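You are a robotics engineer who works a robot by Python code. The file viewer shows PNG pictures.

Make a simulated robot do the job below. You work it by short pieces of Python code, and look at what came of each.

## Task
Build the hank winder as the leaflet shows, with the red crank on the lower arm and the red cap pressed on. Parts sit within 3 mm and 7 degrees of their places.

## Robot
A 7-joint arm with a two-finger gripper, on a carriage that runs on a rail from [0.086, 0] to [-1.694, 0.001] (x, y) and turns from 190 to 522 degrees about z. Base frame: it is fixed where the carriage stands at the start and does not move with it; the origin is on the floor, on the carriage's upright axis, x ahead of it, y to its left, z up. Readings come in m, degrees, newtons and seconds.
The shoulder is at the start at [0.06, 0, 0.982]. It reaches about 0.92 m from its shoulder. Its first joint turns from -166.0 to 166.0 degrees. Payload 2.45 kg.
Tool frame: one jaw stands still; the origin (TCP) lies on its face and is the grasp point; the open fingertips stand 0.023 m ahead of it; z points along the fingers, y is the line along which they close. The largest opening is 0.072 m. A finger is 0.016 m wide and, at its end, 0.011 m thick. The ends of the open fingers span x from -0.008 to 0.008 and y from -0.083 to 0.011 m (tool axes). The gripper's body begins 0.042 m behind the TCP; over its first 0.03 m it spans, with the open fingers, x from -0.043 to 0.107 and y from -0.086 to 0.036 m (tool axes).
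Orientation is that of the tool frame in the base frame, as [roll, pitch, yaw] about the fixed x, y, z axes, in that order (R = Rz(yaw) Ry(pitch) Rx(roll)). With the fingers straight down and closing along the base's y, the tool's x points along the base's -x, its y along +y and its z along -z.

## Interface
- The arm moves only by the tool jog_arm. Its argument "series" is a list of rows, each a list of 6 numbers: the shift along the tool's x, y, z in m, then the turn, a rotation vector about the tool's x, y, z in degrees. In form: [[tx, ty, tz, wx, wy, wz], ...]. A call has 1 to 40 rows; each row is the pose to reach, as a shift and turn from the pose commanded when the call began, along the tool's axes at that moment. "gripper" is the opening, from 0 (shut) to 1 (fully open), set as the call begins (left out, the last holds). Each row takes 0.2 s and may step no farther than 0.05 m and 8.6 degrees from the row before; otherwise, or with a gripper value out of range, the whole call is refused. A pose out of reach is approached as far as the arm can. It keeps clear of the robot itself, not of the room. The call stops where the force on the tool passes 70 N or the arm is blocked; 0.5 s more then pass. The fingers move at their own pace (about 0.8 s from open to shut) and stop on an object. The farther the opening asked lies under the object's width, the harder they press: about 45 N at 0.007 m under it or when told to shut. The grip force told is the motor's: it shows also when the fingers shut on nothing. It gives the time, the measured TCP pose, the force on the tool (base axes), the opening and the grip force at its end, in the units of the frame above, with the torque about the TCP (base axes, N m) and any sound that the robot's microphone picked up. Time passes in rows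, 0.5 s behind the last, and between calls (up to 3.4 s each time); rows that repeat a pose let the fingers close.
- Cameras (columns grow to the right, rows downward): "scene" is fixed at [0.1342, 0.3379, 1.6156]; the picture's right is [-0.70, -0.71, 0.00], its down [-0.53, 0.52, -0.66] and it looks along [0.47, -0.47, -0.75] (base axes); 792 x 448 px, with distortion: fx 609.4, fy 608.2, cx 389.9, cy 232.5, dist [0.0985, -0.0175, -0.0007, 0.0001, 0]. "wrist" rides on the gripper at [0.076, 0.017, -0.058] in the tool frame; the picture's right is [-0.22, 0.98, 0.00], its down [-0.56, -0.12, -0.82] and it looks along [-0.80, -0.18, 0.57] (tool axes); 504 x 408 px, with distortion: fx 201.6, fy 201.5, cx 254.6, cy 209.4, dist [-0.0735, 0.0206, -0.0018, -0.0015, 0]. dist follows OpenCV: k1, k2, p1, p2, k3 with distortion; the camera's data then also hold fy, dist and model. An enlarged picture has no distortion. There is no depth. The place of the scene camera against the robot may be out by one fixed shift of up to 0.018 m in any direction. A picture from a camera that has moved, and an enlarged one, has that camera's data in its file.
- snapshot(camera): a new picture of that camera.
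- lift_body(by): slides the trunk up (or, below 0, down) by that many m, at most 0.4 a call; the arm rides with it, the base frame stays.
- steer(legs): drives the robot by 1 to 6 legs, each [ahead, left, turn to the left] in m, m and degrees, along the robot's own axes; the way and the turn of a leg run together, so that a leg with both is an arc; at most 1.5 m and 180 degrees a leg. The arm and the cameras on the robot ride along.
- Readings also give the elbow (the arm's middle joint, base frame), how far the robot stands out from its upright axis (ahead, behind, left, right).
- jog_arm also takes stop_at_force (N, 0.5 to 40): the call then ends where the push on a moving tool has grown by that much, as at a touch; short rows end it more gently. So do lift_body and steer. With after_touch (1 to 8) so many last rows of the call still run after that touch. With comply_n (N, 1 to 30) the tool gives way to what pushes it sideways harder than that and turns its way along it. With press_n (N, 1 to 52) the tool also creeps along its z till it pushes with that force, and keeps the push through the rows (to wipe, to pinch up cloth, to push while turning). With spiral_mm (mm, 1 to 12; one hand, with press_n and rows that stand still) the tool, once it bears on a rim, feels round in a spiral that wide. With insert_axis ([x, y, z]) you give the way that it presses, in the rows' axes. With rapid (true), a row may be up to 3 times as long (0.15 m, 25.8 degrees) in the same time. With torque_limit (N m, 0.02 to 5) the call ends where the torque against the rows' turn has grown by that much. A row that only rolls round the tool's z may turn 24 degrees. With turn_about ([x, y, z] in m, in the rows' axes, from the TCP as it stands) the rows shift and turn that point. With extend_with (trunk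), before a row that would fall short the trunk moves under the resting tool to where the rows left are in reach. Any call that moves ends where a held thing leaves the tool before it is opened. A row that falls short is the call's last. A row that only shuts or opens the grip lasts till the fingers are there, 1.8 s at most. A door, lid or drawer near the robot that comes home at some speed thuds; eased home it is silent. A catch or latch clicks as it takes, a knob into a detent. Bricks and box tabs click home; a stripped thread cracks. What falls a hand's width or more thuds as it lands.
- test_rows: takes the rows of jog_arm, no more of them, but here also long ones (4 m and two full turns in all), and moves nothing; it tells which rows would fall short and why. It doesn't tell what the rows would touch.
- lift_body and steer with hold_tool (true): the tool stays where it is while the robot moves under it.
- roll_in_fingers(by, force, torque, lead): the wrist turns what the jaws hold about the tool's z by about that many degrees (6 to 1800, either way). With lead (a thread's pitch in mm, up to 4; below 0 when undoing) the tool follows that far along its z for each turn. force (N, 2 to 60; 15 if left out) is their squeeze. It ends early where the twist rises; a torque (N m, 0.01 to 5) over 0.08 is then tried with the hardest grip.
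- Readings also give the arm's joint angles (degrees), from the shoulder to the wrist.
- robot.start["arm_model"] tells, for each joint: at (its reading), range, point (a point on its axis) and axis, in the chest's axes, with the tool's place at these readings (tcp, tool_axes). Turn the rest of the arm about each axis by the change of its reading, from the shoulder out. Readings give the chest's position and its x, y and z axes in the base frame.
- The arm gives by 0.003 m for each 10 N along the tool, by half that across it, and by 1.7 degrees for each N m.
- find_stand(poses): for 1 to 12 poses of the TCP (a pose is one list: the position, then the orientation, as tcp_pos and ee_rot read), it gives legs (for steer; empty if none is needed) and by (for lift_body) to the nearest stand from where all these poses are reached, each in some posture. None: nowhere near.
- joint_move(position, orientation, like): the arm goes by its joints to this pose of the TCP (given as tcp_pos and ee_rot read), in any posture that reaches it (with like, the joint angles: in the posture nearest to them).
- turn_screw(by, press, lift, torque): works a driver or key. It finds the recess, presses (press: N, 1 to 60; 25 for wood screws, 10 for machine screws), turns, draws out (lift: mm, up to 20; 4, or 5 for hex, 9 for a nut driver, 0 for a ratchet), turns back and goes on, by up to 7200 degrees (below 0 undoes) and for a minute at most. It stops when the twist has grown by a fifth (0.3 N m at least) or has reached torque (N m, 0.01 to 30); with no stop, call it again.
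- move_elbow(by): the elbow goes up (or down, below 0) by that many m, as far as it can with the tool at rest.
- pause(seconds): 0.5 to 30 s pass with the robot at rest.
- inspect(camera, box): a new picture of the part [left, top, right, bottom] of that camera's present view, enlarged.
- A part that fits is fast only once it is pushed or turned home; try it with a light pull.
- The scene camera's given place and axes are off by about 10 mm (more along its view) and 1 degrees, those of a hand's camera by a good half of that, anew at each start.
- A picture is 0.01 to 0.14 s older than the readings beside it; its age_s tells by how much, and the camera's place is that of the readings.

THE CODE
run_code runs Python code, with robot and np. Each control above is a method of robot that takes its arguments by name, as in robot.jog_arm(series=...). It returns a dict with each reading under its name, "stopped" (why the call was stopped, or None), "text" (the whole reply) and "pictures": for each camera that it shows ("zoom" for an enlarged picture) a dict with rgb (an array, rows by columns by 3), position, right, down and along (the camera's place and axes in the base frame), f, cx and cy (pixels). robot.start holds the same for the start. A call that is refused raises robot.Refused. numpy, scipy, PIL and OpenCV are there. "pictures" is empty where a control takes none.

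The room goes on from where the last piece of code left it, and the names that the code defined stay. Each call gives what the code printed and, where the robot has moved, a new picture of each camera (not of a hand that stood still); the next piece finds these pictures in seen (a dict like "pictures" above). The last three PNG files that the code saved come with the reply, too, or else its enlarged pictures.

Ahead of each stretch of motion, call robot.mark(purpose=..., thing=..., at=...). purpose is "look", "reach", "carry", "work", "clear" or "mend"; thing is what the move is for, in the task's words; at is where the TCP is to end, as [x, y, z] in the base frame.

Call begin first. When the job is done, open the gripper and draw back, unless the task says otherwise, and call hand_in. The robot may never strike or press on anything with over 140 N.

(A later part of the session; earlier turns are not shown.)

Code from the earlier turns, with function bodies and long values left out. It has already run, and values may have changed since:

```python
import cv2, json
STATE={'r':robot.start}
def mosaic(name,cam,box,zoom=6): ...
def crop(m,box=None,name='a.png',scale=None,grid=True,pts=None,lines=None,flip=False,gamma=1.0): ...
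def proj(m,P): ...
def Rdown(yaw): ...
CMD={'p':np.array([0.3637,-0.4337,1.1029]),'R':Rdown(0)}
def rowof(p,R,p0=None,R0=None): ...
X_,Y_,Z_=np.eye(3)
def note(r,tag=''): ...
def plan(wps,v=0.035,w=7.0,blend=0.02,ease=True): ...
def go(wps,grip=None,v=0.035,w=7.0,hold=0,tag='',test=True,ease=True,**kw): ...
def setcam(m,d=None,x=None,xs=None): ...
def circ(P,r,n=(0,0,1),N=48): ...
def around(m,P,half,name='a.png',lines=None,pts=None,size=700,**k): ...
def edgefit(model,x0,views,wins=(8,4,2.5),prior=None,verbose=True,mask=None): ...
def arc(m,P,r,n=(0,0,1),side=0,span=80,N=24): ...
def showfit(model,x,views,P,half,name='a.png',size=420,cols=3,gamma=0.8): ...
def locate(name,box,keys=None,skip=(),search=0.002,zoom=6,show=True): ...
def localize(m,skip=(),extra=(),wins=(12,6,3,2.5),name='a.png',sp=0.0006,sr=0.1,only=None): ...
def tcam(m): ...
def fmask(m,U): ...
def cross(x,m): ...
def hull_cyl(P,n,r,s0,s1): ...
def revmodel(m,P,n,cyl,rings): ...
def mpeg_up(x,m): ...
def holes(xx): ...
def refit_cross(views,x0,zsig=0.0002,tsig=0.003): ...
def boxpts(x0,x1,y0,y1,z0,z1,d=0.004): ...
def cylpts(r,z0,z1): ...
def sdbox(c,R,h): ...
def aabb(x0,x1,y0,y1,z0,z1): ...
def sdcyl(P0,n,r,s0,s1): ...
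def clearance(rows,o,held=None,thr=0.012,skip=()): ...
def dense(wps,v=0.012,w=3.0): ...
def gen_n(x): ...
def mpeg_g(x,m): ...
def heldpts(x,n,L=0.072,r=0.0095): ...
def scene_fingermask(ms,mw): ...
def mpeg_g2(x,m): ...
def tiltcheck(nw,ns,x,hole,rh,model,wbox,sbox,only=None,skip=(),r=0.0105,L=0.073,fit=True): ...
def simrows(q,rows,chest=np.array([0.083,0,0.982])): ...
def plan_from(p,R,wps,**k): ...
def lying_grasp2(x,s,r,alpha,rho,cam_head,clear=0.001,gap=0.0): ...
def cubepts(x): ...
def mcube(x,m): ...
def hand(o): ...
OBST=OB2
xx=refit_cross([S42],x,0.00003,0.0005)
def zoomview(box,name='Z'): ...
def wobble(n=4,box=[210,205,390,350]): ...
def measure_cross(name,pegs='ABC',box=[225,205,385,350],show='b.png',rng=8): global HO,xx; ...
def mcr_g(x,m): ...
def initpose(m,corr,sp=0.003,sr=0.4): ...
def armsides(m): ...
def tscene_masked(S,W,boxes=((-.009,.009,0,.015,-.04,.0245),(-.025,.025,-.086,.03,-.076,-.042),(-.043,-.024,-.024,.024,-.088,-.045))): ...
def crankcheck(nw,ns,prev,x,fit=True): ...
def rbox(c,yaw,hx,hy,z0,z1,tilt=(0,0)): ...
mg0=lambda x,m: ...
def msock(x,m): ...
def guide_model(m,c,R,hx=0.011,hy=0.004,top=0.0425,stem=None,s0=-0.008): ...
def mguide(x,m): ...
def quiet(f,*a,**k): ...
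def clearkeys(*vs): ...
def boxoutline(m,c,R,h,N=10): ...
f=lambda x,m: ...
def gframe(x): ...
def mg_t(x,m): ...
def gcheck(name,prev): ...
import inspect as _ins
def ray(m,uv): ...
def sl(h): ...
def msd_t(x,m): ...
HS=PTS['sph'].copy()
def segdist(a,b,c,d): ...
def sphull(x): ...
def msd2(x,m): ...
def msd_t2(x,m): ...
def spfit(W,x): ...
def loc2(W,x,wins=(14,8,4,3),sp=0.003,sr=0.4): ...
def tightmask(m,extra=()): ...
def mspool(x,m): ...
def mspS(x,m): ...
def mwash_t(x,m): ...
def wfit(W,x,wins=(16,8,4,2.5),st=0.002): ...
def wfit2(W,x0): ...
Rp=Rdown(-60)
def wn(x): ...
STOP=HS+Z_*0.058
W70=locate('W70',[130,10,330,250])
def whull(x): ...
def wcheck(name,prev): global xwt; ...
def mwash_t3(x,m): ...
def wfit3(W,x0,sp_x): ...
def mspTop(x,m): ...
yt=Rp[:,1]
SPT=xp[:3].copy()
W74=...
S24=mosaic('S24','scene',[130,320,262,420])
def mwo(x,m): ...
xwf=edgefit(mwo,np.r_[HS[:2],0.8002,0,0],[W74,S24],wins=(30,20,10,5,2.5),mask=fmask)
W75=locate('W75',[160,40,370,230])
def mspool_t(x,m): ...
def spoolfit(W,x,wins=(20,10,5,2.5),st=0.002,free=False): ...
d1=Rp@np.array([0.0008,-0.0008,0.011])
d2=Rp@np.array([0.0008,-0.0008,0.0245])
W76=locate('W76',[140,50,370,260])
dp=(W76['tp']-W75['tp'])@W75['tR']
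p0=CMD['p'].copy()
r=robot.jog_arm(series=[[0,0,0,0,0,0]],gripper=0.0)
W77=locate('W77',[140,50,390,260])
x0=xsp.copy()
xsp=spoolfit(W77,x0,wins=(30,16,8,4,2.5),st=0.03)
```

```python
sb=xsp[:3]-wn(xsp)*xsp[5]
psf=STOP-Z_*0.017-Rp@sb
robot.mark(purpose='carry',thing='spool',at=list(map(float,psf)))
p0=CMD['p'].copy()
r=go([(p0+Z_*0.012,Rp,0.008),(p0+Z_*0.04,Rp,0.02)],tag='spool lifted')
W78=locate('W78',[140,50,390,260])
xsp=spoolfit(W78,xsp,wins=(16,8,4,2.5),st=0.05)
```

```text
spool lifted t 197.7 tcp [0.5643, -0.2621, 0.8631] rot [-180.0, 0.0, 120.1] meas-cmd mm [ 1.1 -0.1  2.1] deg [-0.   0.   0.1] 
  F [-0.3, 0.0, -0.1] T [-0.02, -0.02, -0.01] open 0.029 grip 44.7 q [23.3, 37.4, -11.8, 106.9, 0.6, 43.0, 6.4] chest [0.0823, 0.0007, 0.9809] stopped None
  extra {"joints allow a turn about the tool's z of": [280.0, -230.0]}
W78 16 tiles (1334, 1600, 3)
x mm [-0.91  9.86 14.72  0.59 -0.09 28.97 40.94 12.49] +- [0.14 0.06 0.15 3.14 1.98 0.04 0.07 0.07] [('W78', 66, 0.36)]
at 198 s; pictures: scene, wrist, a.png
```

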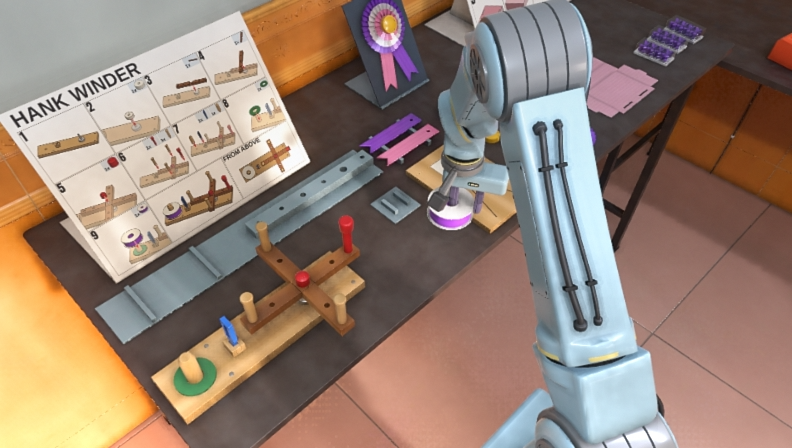

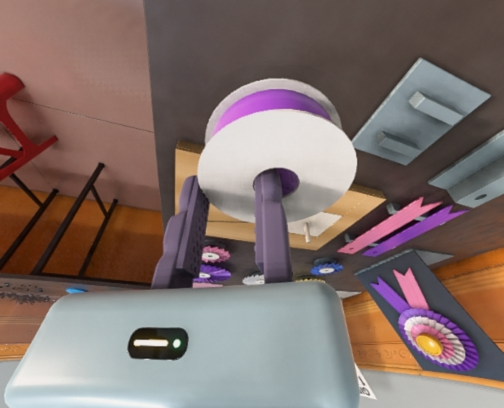

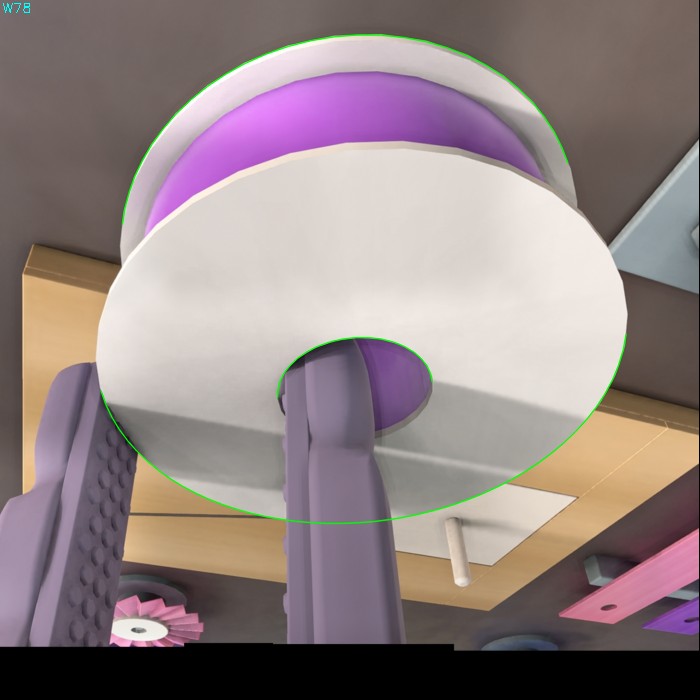

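```python
sb=xsp[:3]-wn(xsp)*xsp[5]
heldP=np.vstack([circ(sb,rr,wn(xsp),24) for rr in (0.041,0.03,0.02,0.0125)]+[circ(xsp[:3],0.041,wn(xsp),24)])
phs=STOP+Z_*0.010-Rp@sb
OBST.pop('spool')
wp=[(np.array([0.568,-0.225,0.945]),Rp),(np.array([0.577,-0.14,0.988]),Rp),(np.array([0.602,0.13,0.982]),Rp),(phs+np.array([-0.002,-0.012,0.045]),Rp),(phs,Rp,0.018)]
rows=plan(wp);qs=simrows(STATE['r']['joint angles'],rows)
clearance(dense(wp,v=0.008),0.03,held=heldP,thr=0.04)
r=go(wp,tag='spool over spindle')
def sphull2(x): return np.vstack([circ(x[:3],0.042,wn(x),32),circ(x[:3]-x[5]*wn(x),0.042,wn(x),32)])
def scheck(name,prev,wins=(24,12,6,3)):
    global xsp
    W=locate(name,[120,0,400,290]);W['d']=prev['d'].copy()
    xsp=spoolfit(W,xsp,wins=(6,4,2.5),st=0.05)
    localize(W,extra=[sphull2(xsp)],only=['baseN'],wins=wins,sp=0.001,sr=0.15,name='b.png')
    sb=xsp[:3]-wn(xsp)*xsp[5];e=W['tp']+W['tR']@sb-STOP;print('spool underside - spindle top',e*1e3,W['tR']@wn(xsp))
    return W,e
W79,e=scheck('W79',W70)
S25=mosaic('S25','scene',[130,300,262,410]);setcam(S25)
Tw=W79['tp']+W79['tR']@xsp[:3];nw=W79['tR']@wn(xsp)
around(S25,STOP,0.065,'c.png',size=600,lines=[circ(Tw,0.041,nw),circ(Tw,0.0125,nw),arc(S25,Tw-nw*0.029,0.041,nw,1,85)]+mwo(xwf,S25)[1:])
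```

```text
21 rows; end [-31.  36.  -7.  98.  -8.  54.  67.] max step [4. 3. 1. 3. 2. 4. 5.] travel [55. 33. 10. 19. 15. 26. 61.] err 0.0
clear<40 mm: [('held', 'spindleS', 10.0, 75), ('held', 'guideS', 22.0, 74), ('fix', 'spindleS', 29.2, 75), ('held', 'pegB', 30.0, 64), ('held', 'crankDh', 30.6, 38), ('held', 'board', 31.6, 0)]
spool over spindle t 202.3 tcp [0.6167, 0.2343, 0.9084] rot [-179.9, 0.0, 120.2] meas-cmd mm [-0.4 -0.4  0.7] deg [-0.05  0.09  0.2 ] 
  F [0.0, 0.2, -0.7] T [-0.02, 0.02, 0.0] open 0.029 grip 45.2 q [-30.3, 36.1, -5.9, 97.7, -9.5, 54.2, 67.7] chest [0.0824, 0.0007, 0.9808] stopped None
  extra {"joints allow a turn about the tool's z of": [210.0, -280.0]}
W79 20 tiles (1852, 1808, 3)
x mm [-0.97  9.93 14.75 -0.27 -1.32 28.97 40.94 12.49] +- [0.14 0.06 0.14 2.79 1.95 0.04 0.07 0.06] [('W79', 67, 0.32)]
x mm [ 1.26  0.94  0.3   0.84 -1.76 -1.98] +- [0.42 0.41 0.28 3.72 3.59 1.06] [('W79', 39, 0.11)]
W79 tool [0.6189 0.2349 0.909 ] vis-cmd mm [1.83 0.17 1.31] deg [0.04 0.03 0.09]
spool underside - spindle top [ 1.9177  0.2284 11.2739] [-0.0005 -0.0015  1.    ]
S25 2 tiles (655, 798, 3)
at 202 s; pictures: scene, wrist, a.png, b.png, c.png
```

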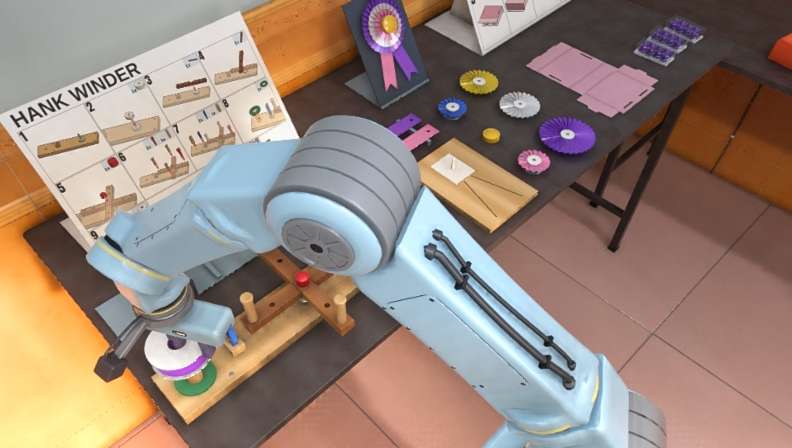

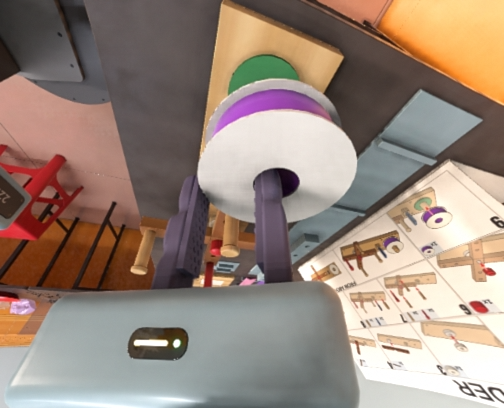

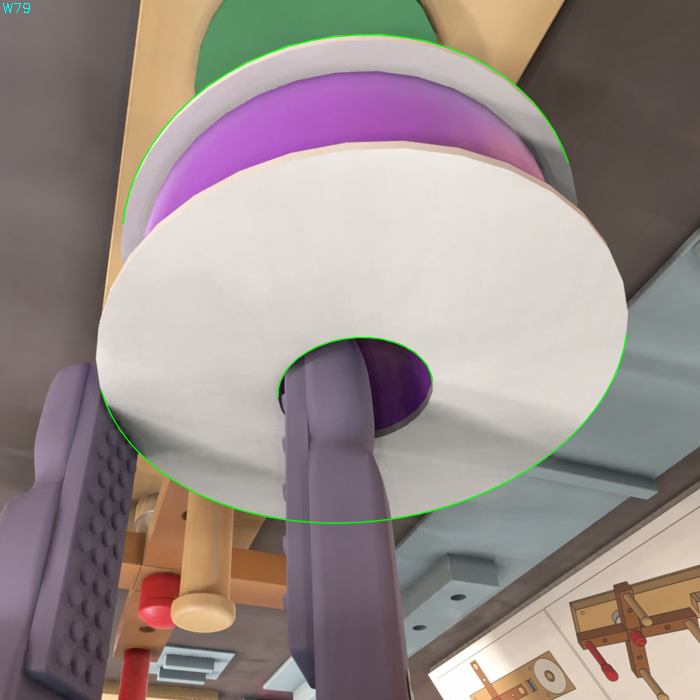

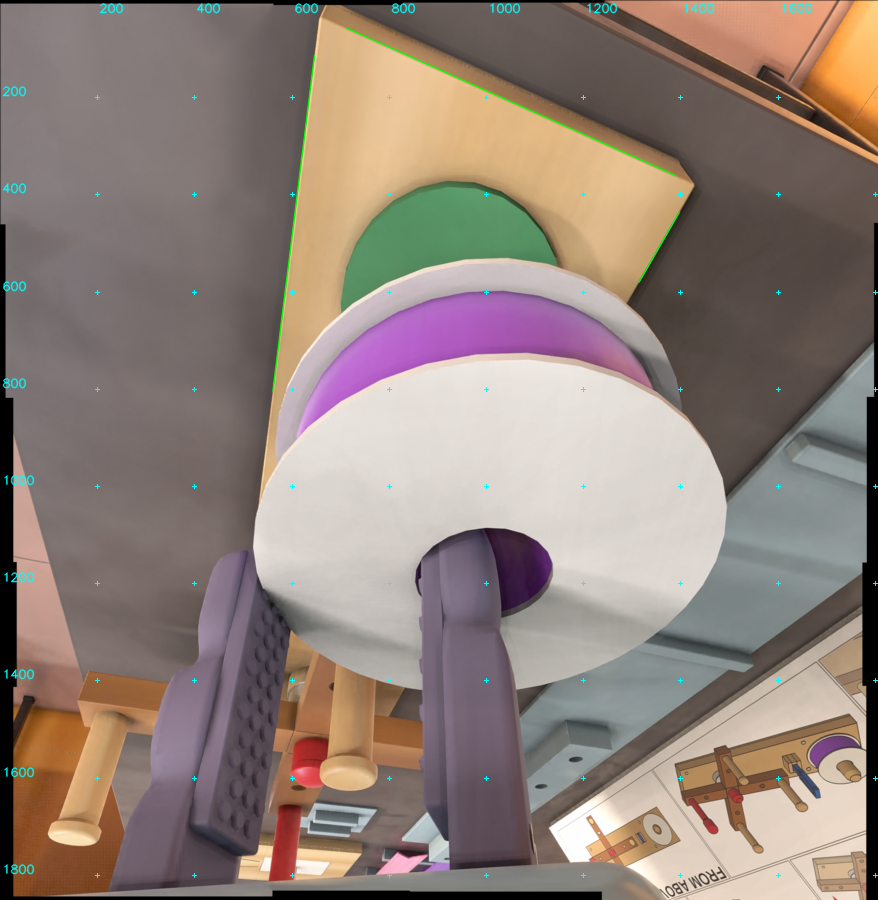

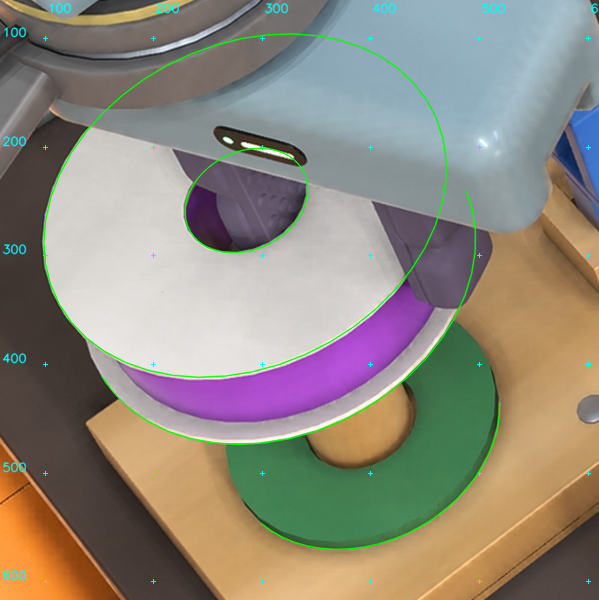

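```python
p0=CMD['p'].copy()
r=go([(p0+np.array([-0.0013,-0.0003,-0.008]),Rp,0.006),(p0+np.array([-0.0013,-0.0003,-0.0145]),Rp,0.005)],stop_at_force=3,tag='on taper')
W80,e=scheck('W80',W79)
```

```text
on taper t 203.7 tcp [0.6158, 0.2354, 0.8949] rot [-179.9, 0.0, 120.2] meas-cmd mm [-0.   1.   1.7] deg [-0.05  0.09  0.2 ] 
  F [0.2, -0.6, -0.4] T [0.01, 0.03, -0.01] open 0.029 grip 45.0 q [-30.4, 37.2, -5.8, 98.9, -8.6, 51.6, 68.5] chest [0.0825, 0.0008, 0.9808] stopped None
  extra {"joints allow a turn about the tool's z of": [210.0, -280.0]}
W80 20 tiles (1852, 1808, 3)
x mm [-0.97  9.94 14.75 -0.21 -1.28 28.97 40.94 12.49] +- [0.14 0.06 0.15 2.79 1.96 0.04 0.07 0.07] [('W80', 67, 0.3)]
x mm [ 0.15  0.02  0.53  0.25 -0.84 -1.22] +- [0.37 0.36 0.27 3.75 3.6  1.12] [('W80', 38, 0.13)]
W80 tool [0.6164 0.2349 0.8945] vis-cmd mm [0.58 0.47 1.25] deg [-0.03  0.08  0.06]
spool underside - spindle top [-0.662   0.1868 -3.2984] [ 0.0004 -0.0004  1.    ]
at 204 s; pictures: scene, wrist, a.png, b.png
```

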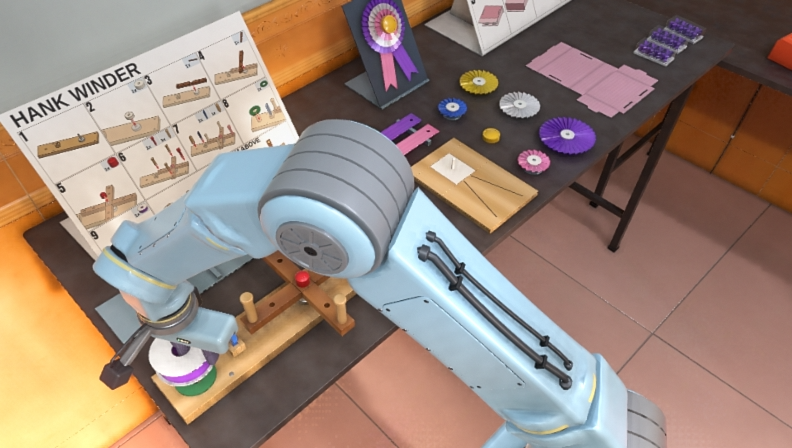

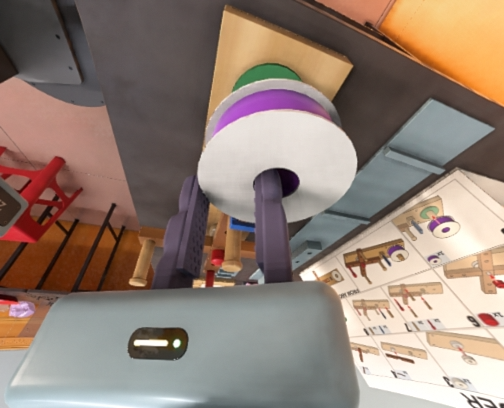

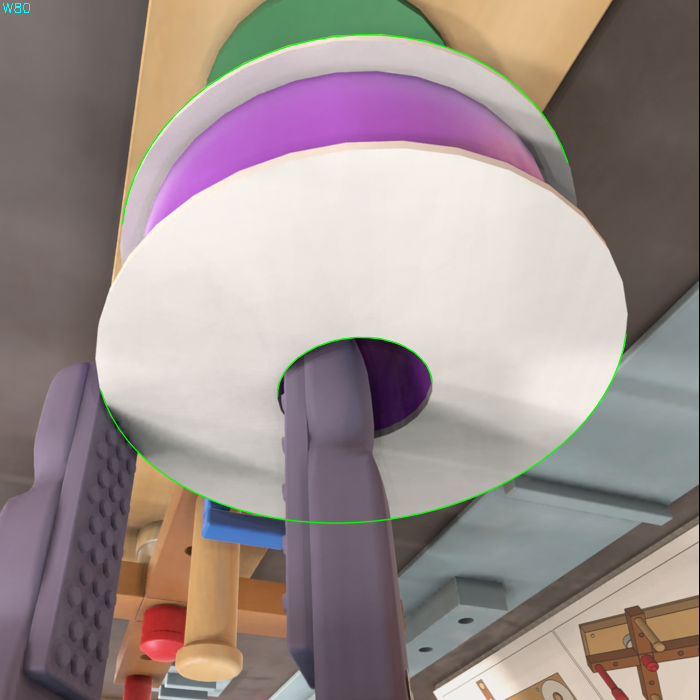

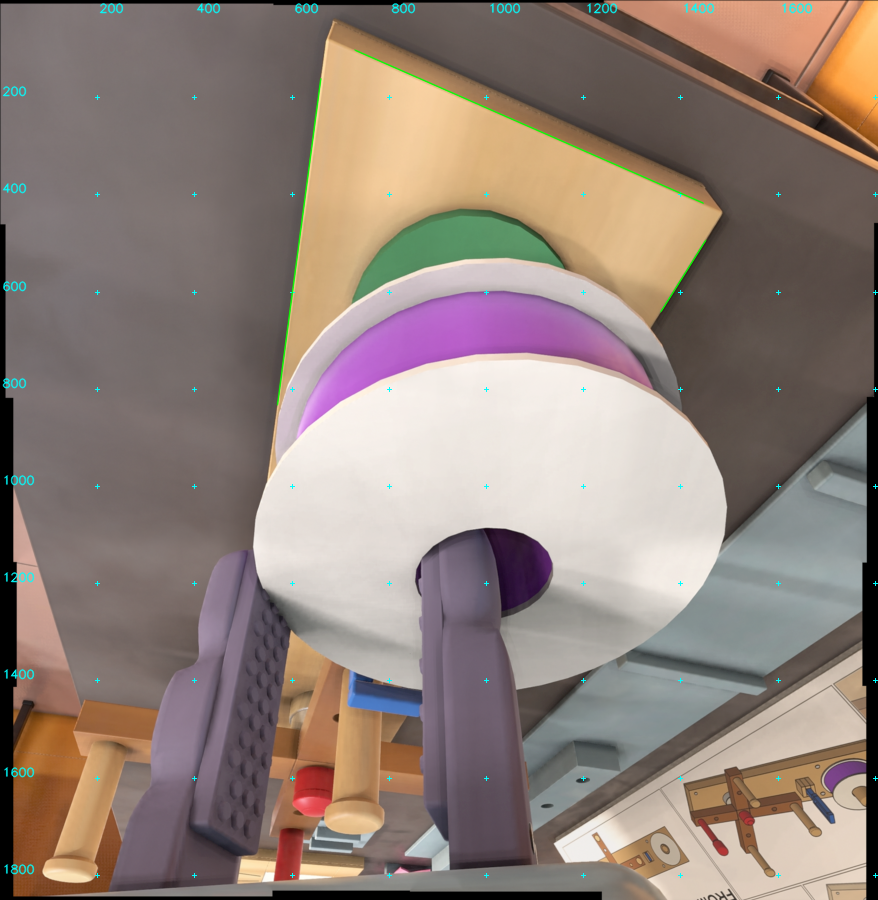

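```python
p0=CMD['p'].copy()
r=go([(p0+np.array([0.0005,-0.0004,-0.003]),Rp,0.003),(p0+np.array([0.0005,-0.0005,-0.0145]),Rp,0.004)],stop_at_force=4,tag='spool on')
W81,e=scheck('W81',W80)
```

```text
spool on t 205.2 tcp [0.6162, 0.2341, 0.8804] rot [-179.9, 0.0, 120.2] meas-cmd mm [-0.1  0.2  1.7] deg [-0.05  0.09  0.2 ] 
  F [-0.7, 0.8, -0.7] T [0.01, 0.01, -0.03] open 0.029 grip 44.9 q [-30.2, 38.5, -5.7, 99.2, -7.8, 49.6, 68.8] chest [0.0825, 0.0008, 0.9808] stopped None
  extra {"joints allow a turn about the tool's z of": [210.0, -280.0]}
W81 20 tiles (1852, 1808, 3)
x mm [-0.96  9.95 14.73 -0.29 -1.45 28.97 40.94 12.49] +- [0.14 0.06 0.14 2.77 1.96 0.04 0.07 0.07] [('W81', 67, 0.3)]
x mm [ 0.03  0.14 -0.    0.23 -0.6  -1.24] +- [0.32 0.31 0.25 3.76 3.57 1.08] [('W81', 39, 0.12)]
W81 tool [0.6175 0.2342 0.8805] vis-cmd mm [1.19 0.3  1.72] deg [-0.02  0.05  0.08]
spool underside - spindle top [  0.4759  -0.4597 -17.2991] [-0.0003 -0.0006  1.    ]
at 205 s; pictures: scene, wrist, a.png, b.png
```

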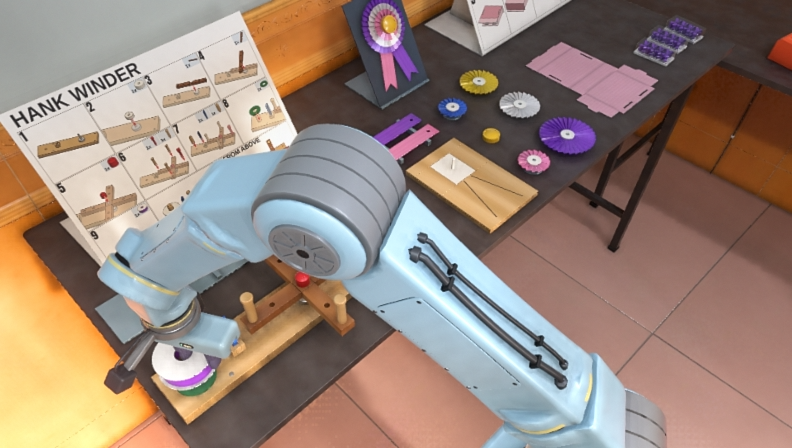

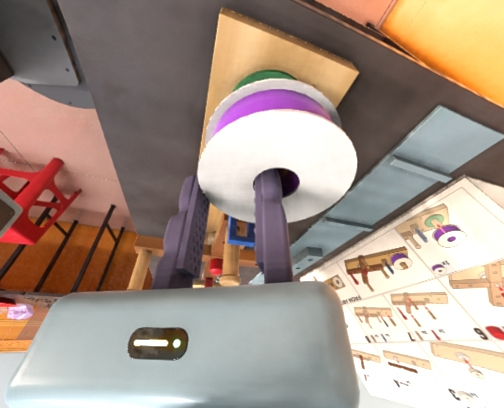

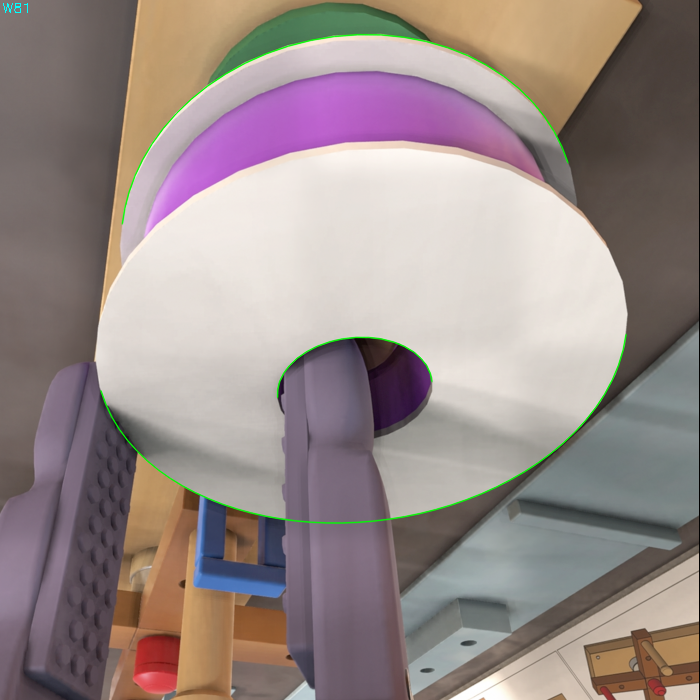

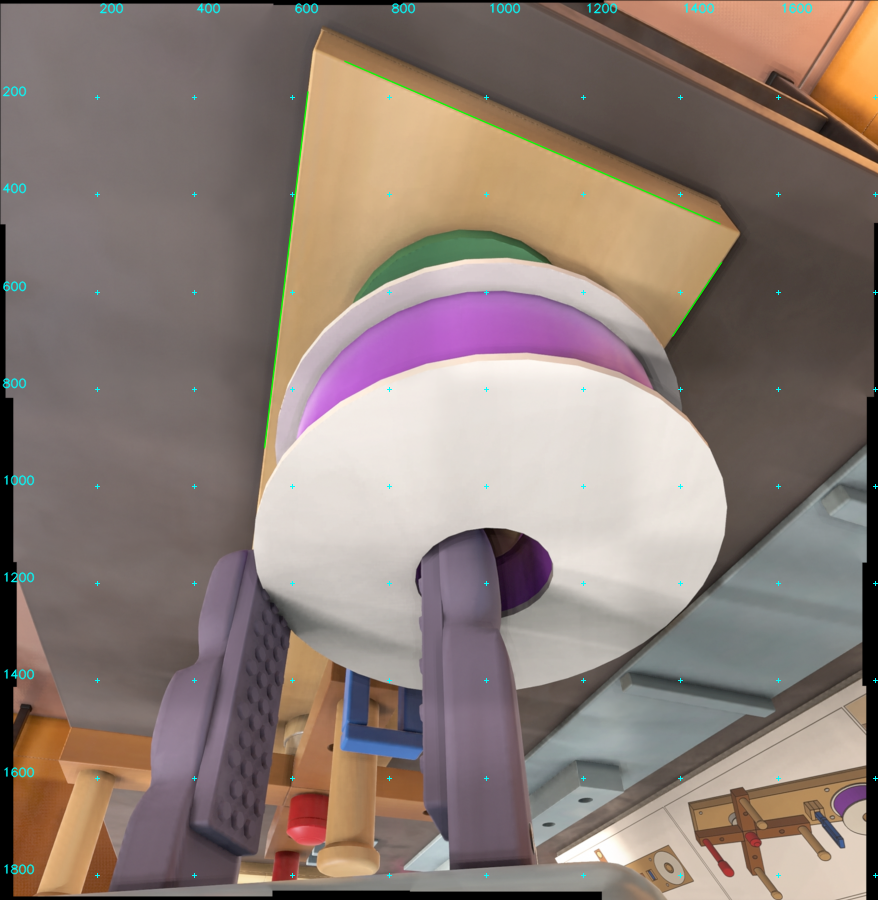

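```python
p0=CMD['p'].copy()
rows=[(p0,Rp),(p0+yt*0.0012,Rp),(p0+yt*0.0025,Rp),(p0+yt*0.003+Z_*0.002,Rp),(p0+yt*0.003+Z_*0.012,Rp),(p0+yt*0.003+Z_*0.03,Rp),(p0+yt*0.003+Z_*0.05,Rp)]
robot.mark(purpose='clear',thing='spool',at=list(map(float,rows[-1][0])))
r=robot.jog_arm(series=[rowof(*a) for a in rows],gripper=0.62);print(r['text']);CMD['p']=rows[-1][0].copy();note(r,'released')
W82=locate('W82',[120,0,400,290]);crop(W82,name='a.png',gamma=0.9)
S26=mosaic('S26','scene',[130,300,262,420]);setcam(S26);crop(S26,name='b.png')
```

```text
t: 207.3
tcp_pos: [0.6187, 0.2341, 0.9308]
ee_rot: [-179.9, 0.0, 120.2]
force: [-0.1, -0.3, -0.8]
ft_torque: [0.01, -0.01, 0.0]
opening: 0.0445
grip_force: 0.0
joint angles: [-30.6, 34.5, -6.5, 96.4, -10.7, 57.8, 66.6]
elbow: [0.372, 0.1262, 1.2915]
joints allow a turn about the tool's z of: [210.0, -270.0]
trunk travel left (down, up): [-0.464, 0.126]
robot x, y, heading: [0.0844, -0.0007, -0.0]
stands out: [0.595, 1.988, 0.339, 0.218]
chest position: [0.0825, 0.0008, 0.9808]
chest axes: [[1.0, 0.0, -0.0001], [0.0, 1.0, -0.0001], [0.0001, 0.0001, 1.0]]
released t 207.3 tcp [0.6187, 0.2341, 0.9308] rot [-179.9, 0.0, 120.2] meas-cmd mm [-0.2 -1.3  2.1] deg [-0.05  0.09  0.2 ] 
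  F [-0.1, -0.3, -0.8] T [0.01, -0.01, 0.0] open 0.0445 grip 0.0 q [-30.6, 34.5, -6.5, 96.4, -10.7, 57.8, 66.6] chest [0.0825, 0.0008, 0.9808] stopped None
  extra {"joints allow a turn about the tool's z of": [210.0, -270.0]}
W82 20 tiles (1852, 1808, 3)
S26 2 tiles (714, 799, 3)
at 207 s; pictures: scene, wrist, a.png, b.png
```

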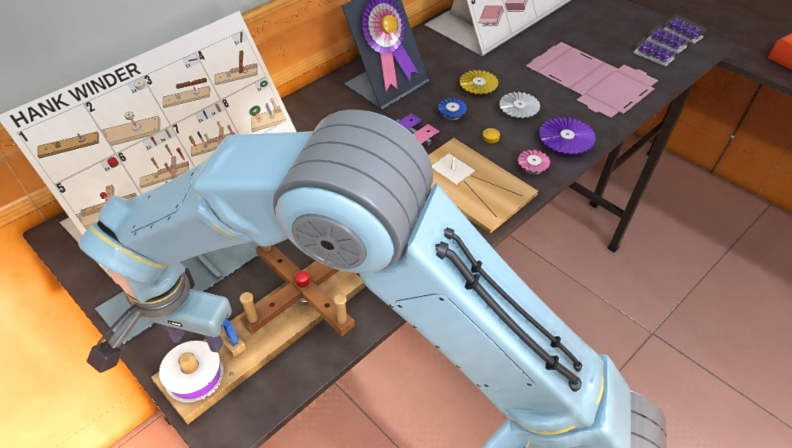

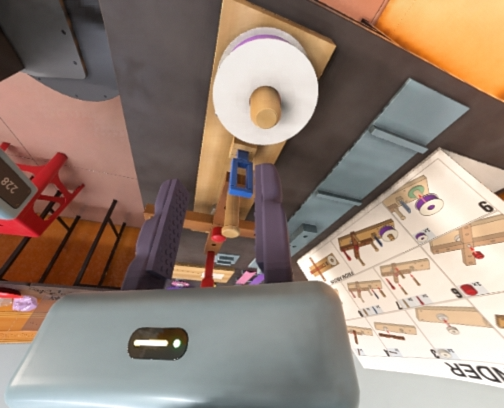

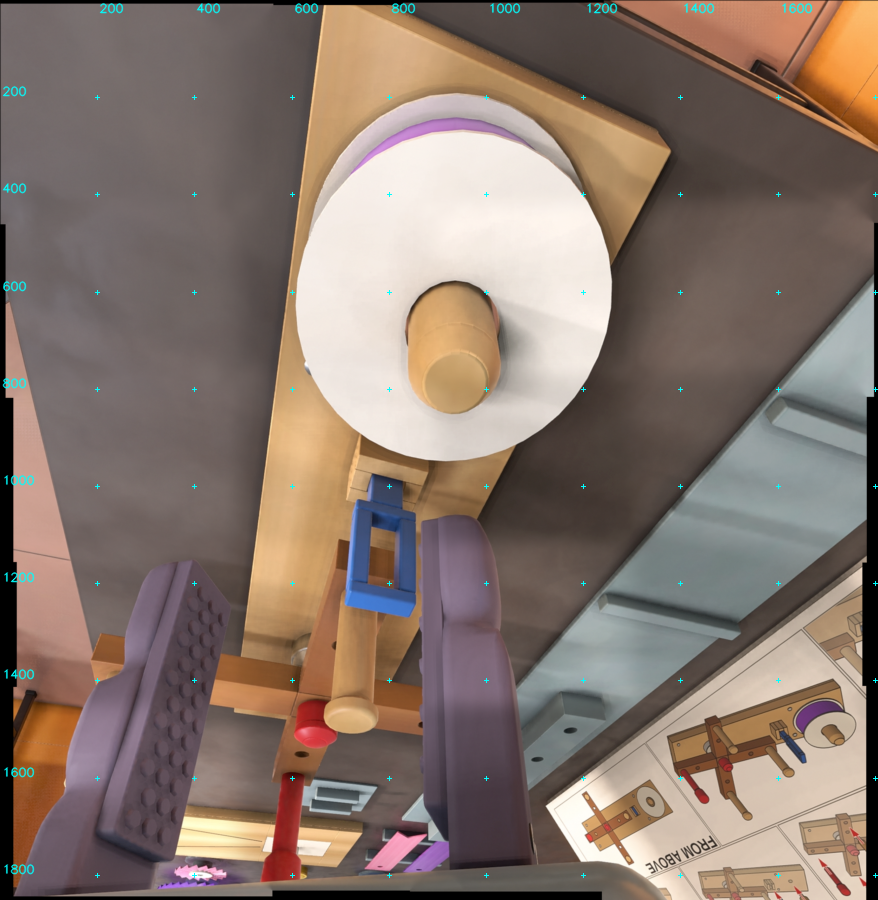

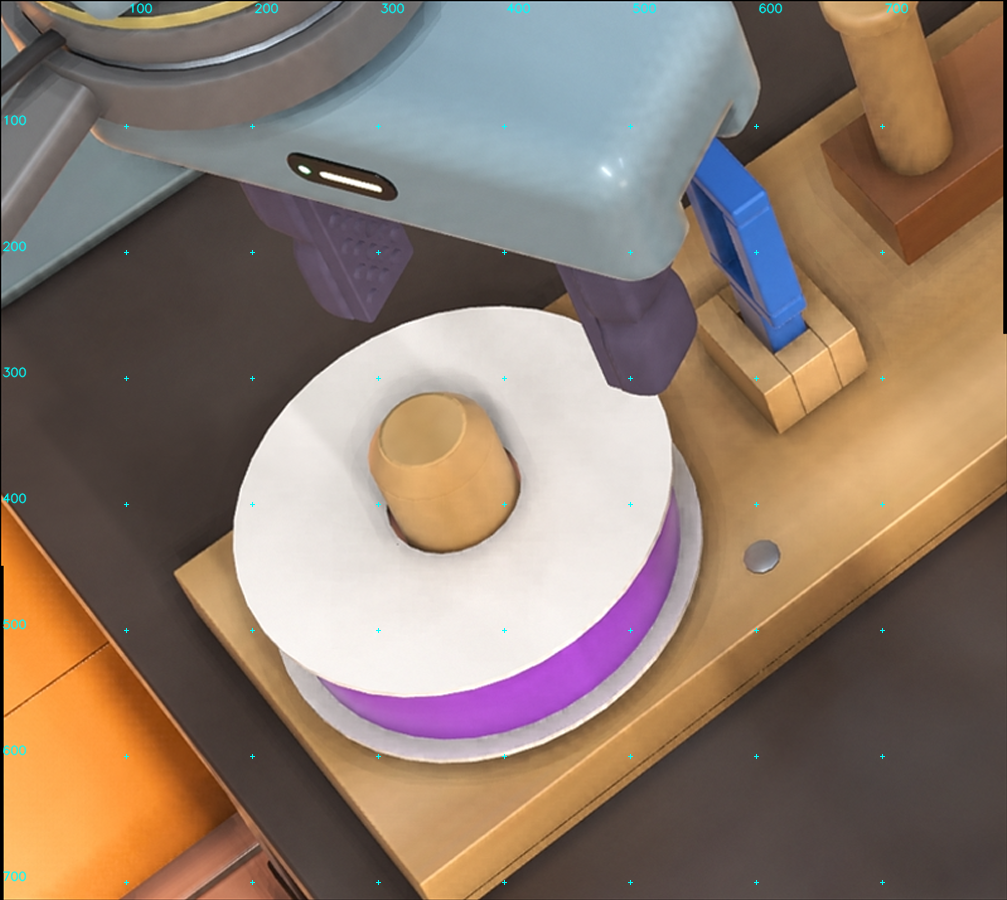

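```python
W82['d']=W81['d'].copy();setcam(W82)
localize(W82,extra=[(hull_cyl(HS,Z_,0.043,0.003,0.035)-W82['tp'])@W82['tR']],only=['baseN'],wins=(16,8,4,3),sp=0.001,sr=0.15,name=None)
def mspoolW(x,m):
    n=np.array([x[3],x[4],1.]);n/=np.linalg.norm(n);B=x[:3];T=B+n*0.029
    return [arc(m,T,0.04094,n,-1,95,44),arc(m,B,0.04094,n,1,60,30)]
W82['M']=np.ones(W82['rgb'].shape[:2],np.uint8)
xf=edgefit(mspoolW,np.r_[HS[:2],0.8002,0,0],[W82,S26],wins=(14,8,4,2.5))
showfit(mspoolW,xf,[W82,S26],HS+Z_*0.02,0.058,size=550,name='a.png')
print('spool underside - base hole (mm)',(xf[:3]-HS)*1e3,'tilt deg',np.degrees(np.hypot(xf[3],xf[4])))
OBST['spoolS']=sdcyl(HS,Z_,0.041,0,0.034)
pe=np.array([0.50,-0.08,1.05]);Re=Rdown(0)
wp=[(CMD['p']+np.array([-0.02,-0.02,0.06]),Rdown(-56)),(pe,Re)]
rows=plan(wp);qs=simrows(STATE['r']['joint angles'],rows);clearance(dense(wp),0.072,thr=0.05)
if abs(xf[2]-0.8002)<0.0015:
    robot.mark(purpose='clear',thing='hank winder',at=list(map(float,pe)))
    r=go(wp,grip=1.0,tag='drawn back')
```

```text
x mm [-0.36  0.35  0.06  0.31 -0.7  -1.14] +- [0.49 0.38 0.25 2.97 3.51 0.85] [('W82', 50, 0.15)]
W82 tool [0.6197 0.2345 0.9304] vis-cmd mm [ 0.76 -0.9   1.65] deg [-0.04  0.02  0.09]
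x mm [626.15 238.92 800.43  -2.35  -5.66] +- [0.06 0.09 0.12 5.95 6.13] [('W82', 74, 0.35), ('S26', 68, 0.38)]
spool underside - base hole (mm) [0.0371 0.0489 4.3952] tilt deg 0.35132493562265865
13 rows; end [  5.   5.  -9. 119. -17.  65. -32.] max step [ 4.  4.  1.  4.  2.  3. 11.] travel [35. 29.  8. 23.  6. 12. 98.] err 0.0
clear<50 mm: []
drawn back t 210.3 tcp [0.4988, -0.0815, 1.0505] rot [179.8, 0.1, 179.8] meas-cmd mm [-1.2 -1.5  0.5] deg [ 0.2 -0.1 -0.2] 
  F [0.2, 0.8, 0.2] T [-0.03, 0.0, 0.01] open 0.0721 grip 0.2 q [5.1, 5.3, -8.5, 118.8, -16.7, 65.5, -31.8] chest [0.0824, 0.0007, 0.9808] stopped None
  extra {"joints allow a turn about the tool's z of": [210.0, -140.0]}
at 210 s; pictures: scene, wrist, a.png
```

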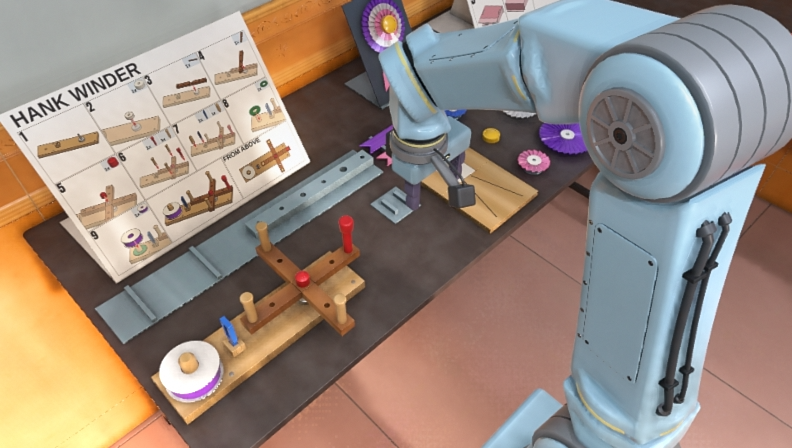

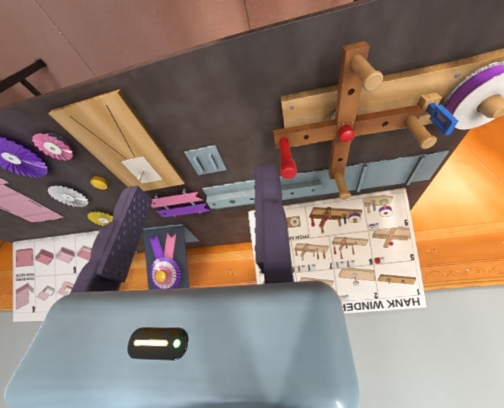

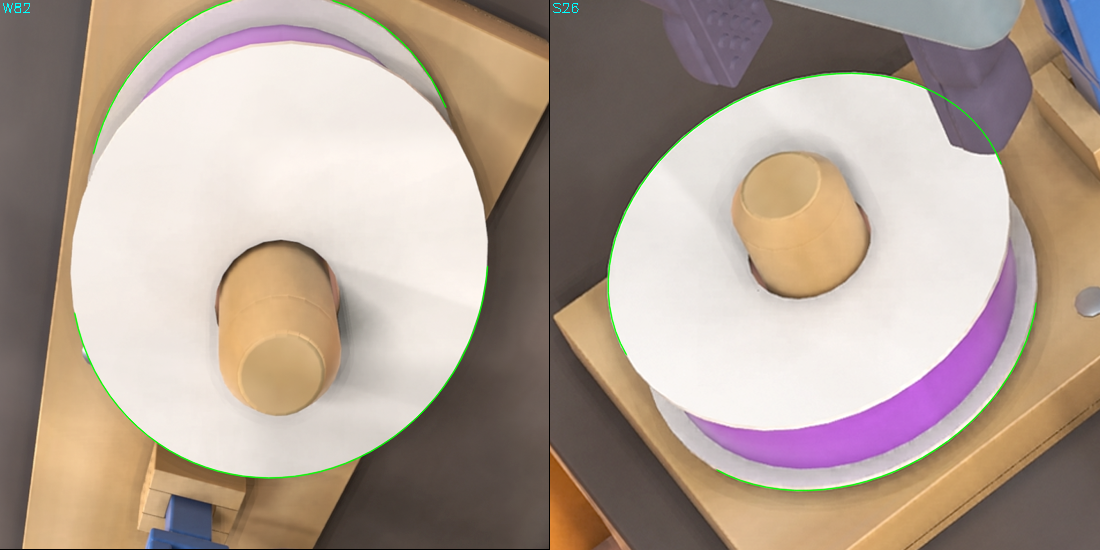

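```python
S27=mosaic('S27','scene',[140,200,380,430]);setcam(S27)
W83=locate('W83',[255,25,504,215])
localize(W83,only=['base','screwA','screwB','rack0','rack2','rack4','rack5','edge'],wins=(14,7,4,3),sp=0.0015,sr=0.15,name=None)
crop(S27,name='a.png');crop(W83,name='b.png',gamma=0.9)
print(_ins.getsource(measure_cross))
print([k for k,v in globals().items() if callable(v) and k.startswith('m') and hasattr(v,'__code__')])
```

```text
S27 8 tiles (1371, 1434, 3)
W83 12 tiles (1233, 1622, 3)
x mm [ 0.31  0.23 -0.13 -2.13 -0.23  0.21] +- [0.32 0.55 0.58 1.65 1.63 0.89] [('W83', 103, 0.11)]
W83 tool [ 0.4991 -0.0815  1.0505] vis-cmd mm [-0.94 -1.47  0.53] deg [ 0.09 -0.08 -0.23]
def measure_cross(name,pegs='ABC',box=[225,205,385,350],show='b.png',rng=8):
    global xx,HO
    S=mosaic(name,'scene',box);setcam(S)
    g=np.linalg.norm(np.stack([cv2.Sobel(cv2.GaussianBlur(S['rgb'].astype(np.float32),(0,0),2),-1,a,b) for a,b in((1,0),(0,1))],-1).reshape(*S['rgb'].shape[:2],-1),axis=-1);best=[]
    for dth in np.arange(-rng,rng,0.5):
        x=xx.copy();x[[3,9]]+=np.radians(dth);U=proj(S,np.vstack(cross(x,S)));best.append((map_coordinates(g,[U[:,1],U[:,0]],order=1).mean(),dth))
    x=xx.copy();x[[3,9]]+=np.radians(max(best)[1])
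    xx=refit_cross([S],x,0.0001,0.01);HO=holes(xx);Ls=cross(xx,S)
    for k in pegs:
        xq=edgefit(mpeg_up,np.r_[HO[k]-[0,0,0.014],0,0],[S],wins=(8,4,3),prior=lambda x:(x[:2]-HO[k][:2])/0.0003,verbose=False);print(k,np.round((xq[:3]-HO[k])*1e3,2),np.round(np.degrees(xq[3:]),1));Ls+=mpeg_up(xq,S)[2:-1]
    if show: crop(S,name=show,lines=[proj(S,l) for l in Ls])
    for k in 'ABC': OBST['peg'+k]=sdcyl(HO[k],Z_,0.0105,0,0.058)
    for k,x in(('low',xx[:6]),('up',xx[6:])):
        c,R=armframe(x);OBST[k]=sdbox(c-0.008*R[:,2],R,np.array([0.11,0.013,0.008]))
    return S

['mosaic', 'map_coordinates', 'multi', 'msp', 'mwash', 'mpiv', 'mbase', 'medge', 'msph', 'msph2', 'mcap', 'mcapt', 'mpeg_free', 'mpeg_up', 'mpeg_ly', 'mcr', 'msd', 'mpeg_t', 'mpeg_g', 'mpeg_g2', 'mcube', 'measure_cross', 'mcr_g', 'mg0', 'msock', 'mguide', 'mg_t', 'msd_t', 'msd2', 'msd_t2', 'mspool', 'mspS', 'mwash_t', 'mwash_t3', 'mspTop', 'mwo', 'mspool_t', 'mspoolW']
at 210 s; pictures: a.png, b.png
```

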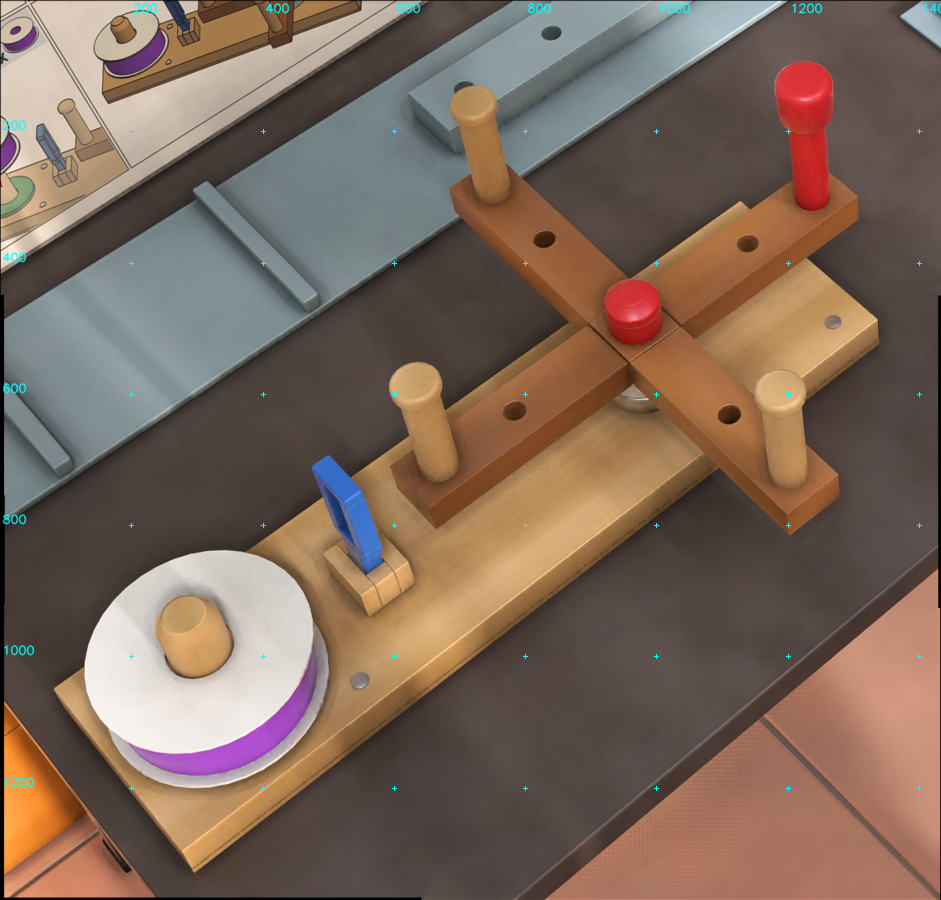

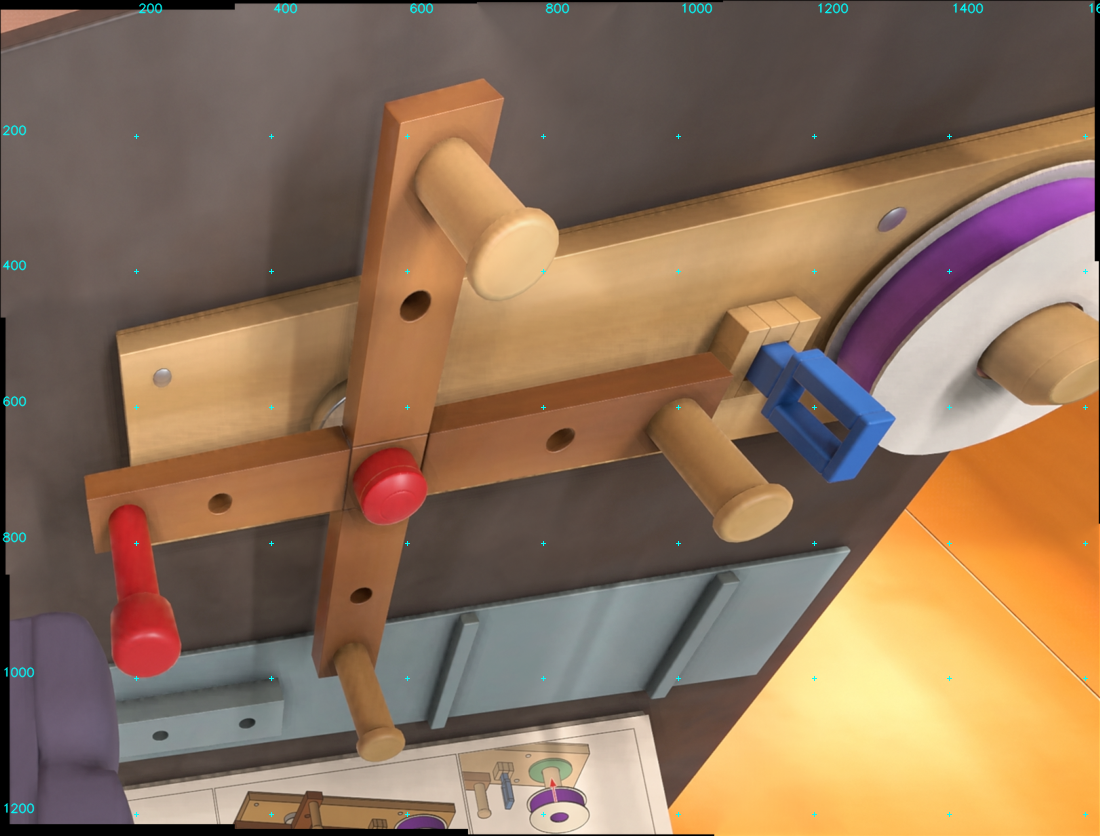

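```python
xx=refit_cross([S27,W83],xx,0.0001,0.01);HO=holes(xx);print({k:np.round(v,4) for k,v in HO.items()});print(np.round(xx[:3],4),np.degrees(xx[3:6]).round(2),np.round(xx[6:9],4),np.degrees(xx[9:]).round(2))
Ls={'S27':[],'W83':[]}
for k in 'ABC':
    xq=edgefit(mpeg_up,np.r_[HO[k]-[0,0,0.014],0,0],[S27,W83],wins=(10,6,4,3),verbose=False);print(k,np.round((xq[:3]-HO[k])*1e3,2),np.round(np.degrees(xq[3:]),1))
    for m in (S27,W83): Ls[m['name']]+=mpeg_up(xq,m)
for m,n in ((S27,'a.png'),(W83,'b.png')): crop(m,name=n,lines=[proj(m,l) for l in Ls[m['name']]+cross(xx,m)])
```

```text
low [  0.18   0.61 834.19] [89.91 -0.07 -0.2 ] up [  0.51   0.53 834.19] [179.4   -0.12   0.08]
{'B': array([0.6264, 0.1305, 0.8343]), 'D': array([ 0.6261, -0.0615,  0.8341]), 'C': array([0.5306, 0.0355, 0.8344]), 'A': array([0.7226, 0.0334, 0.834 ])}
[0.6263 0.0345 0.8342] [89.91 -0.07 -0.2 ] [0.6266 0.0344 0.8342] [179.4   -0.12   0.08]
A [ -0.02  -0.31 -13.65] [-0.  0.]
B [ -0.26  -0.16 -13.8 ] [ 0. -0.]
C [ -0.02   0.48 -13.85] [-0.1 -0.1]
at 210 s; pictures: a.png, b.png
```

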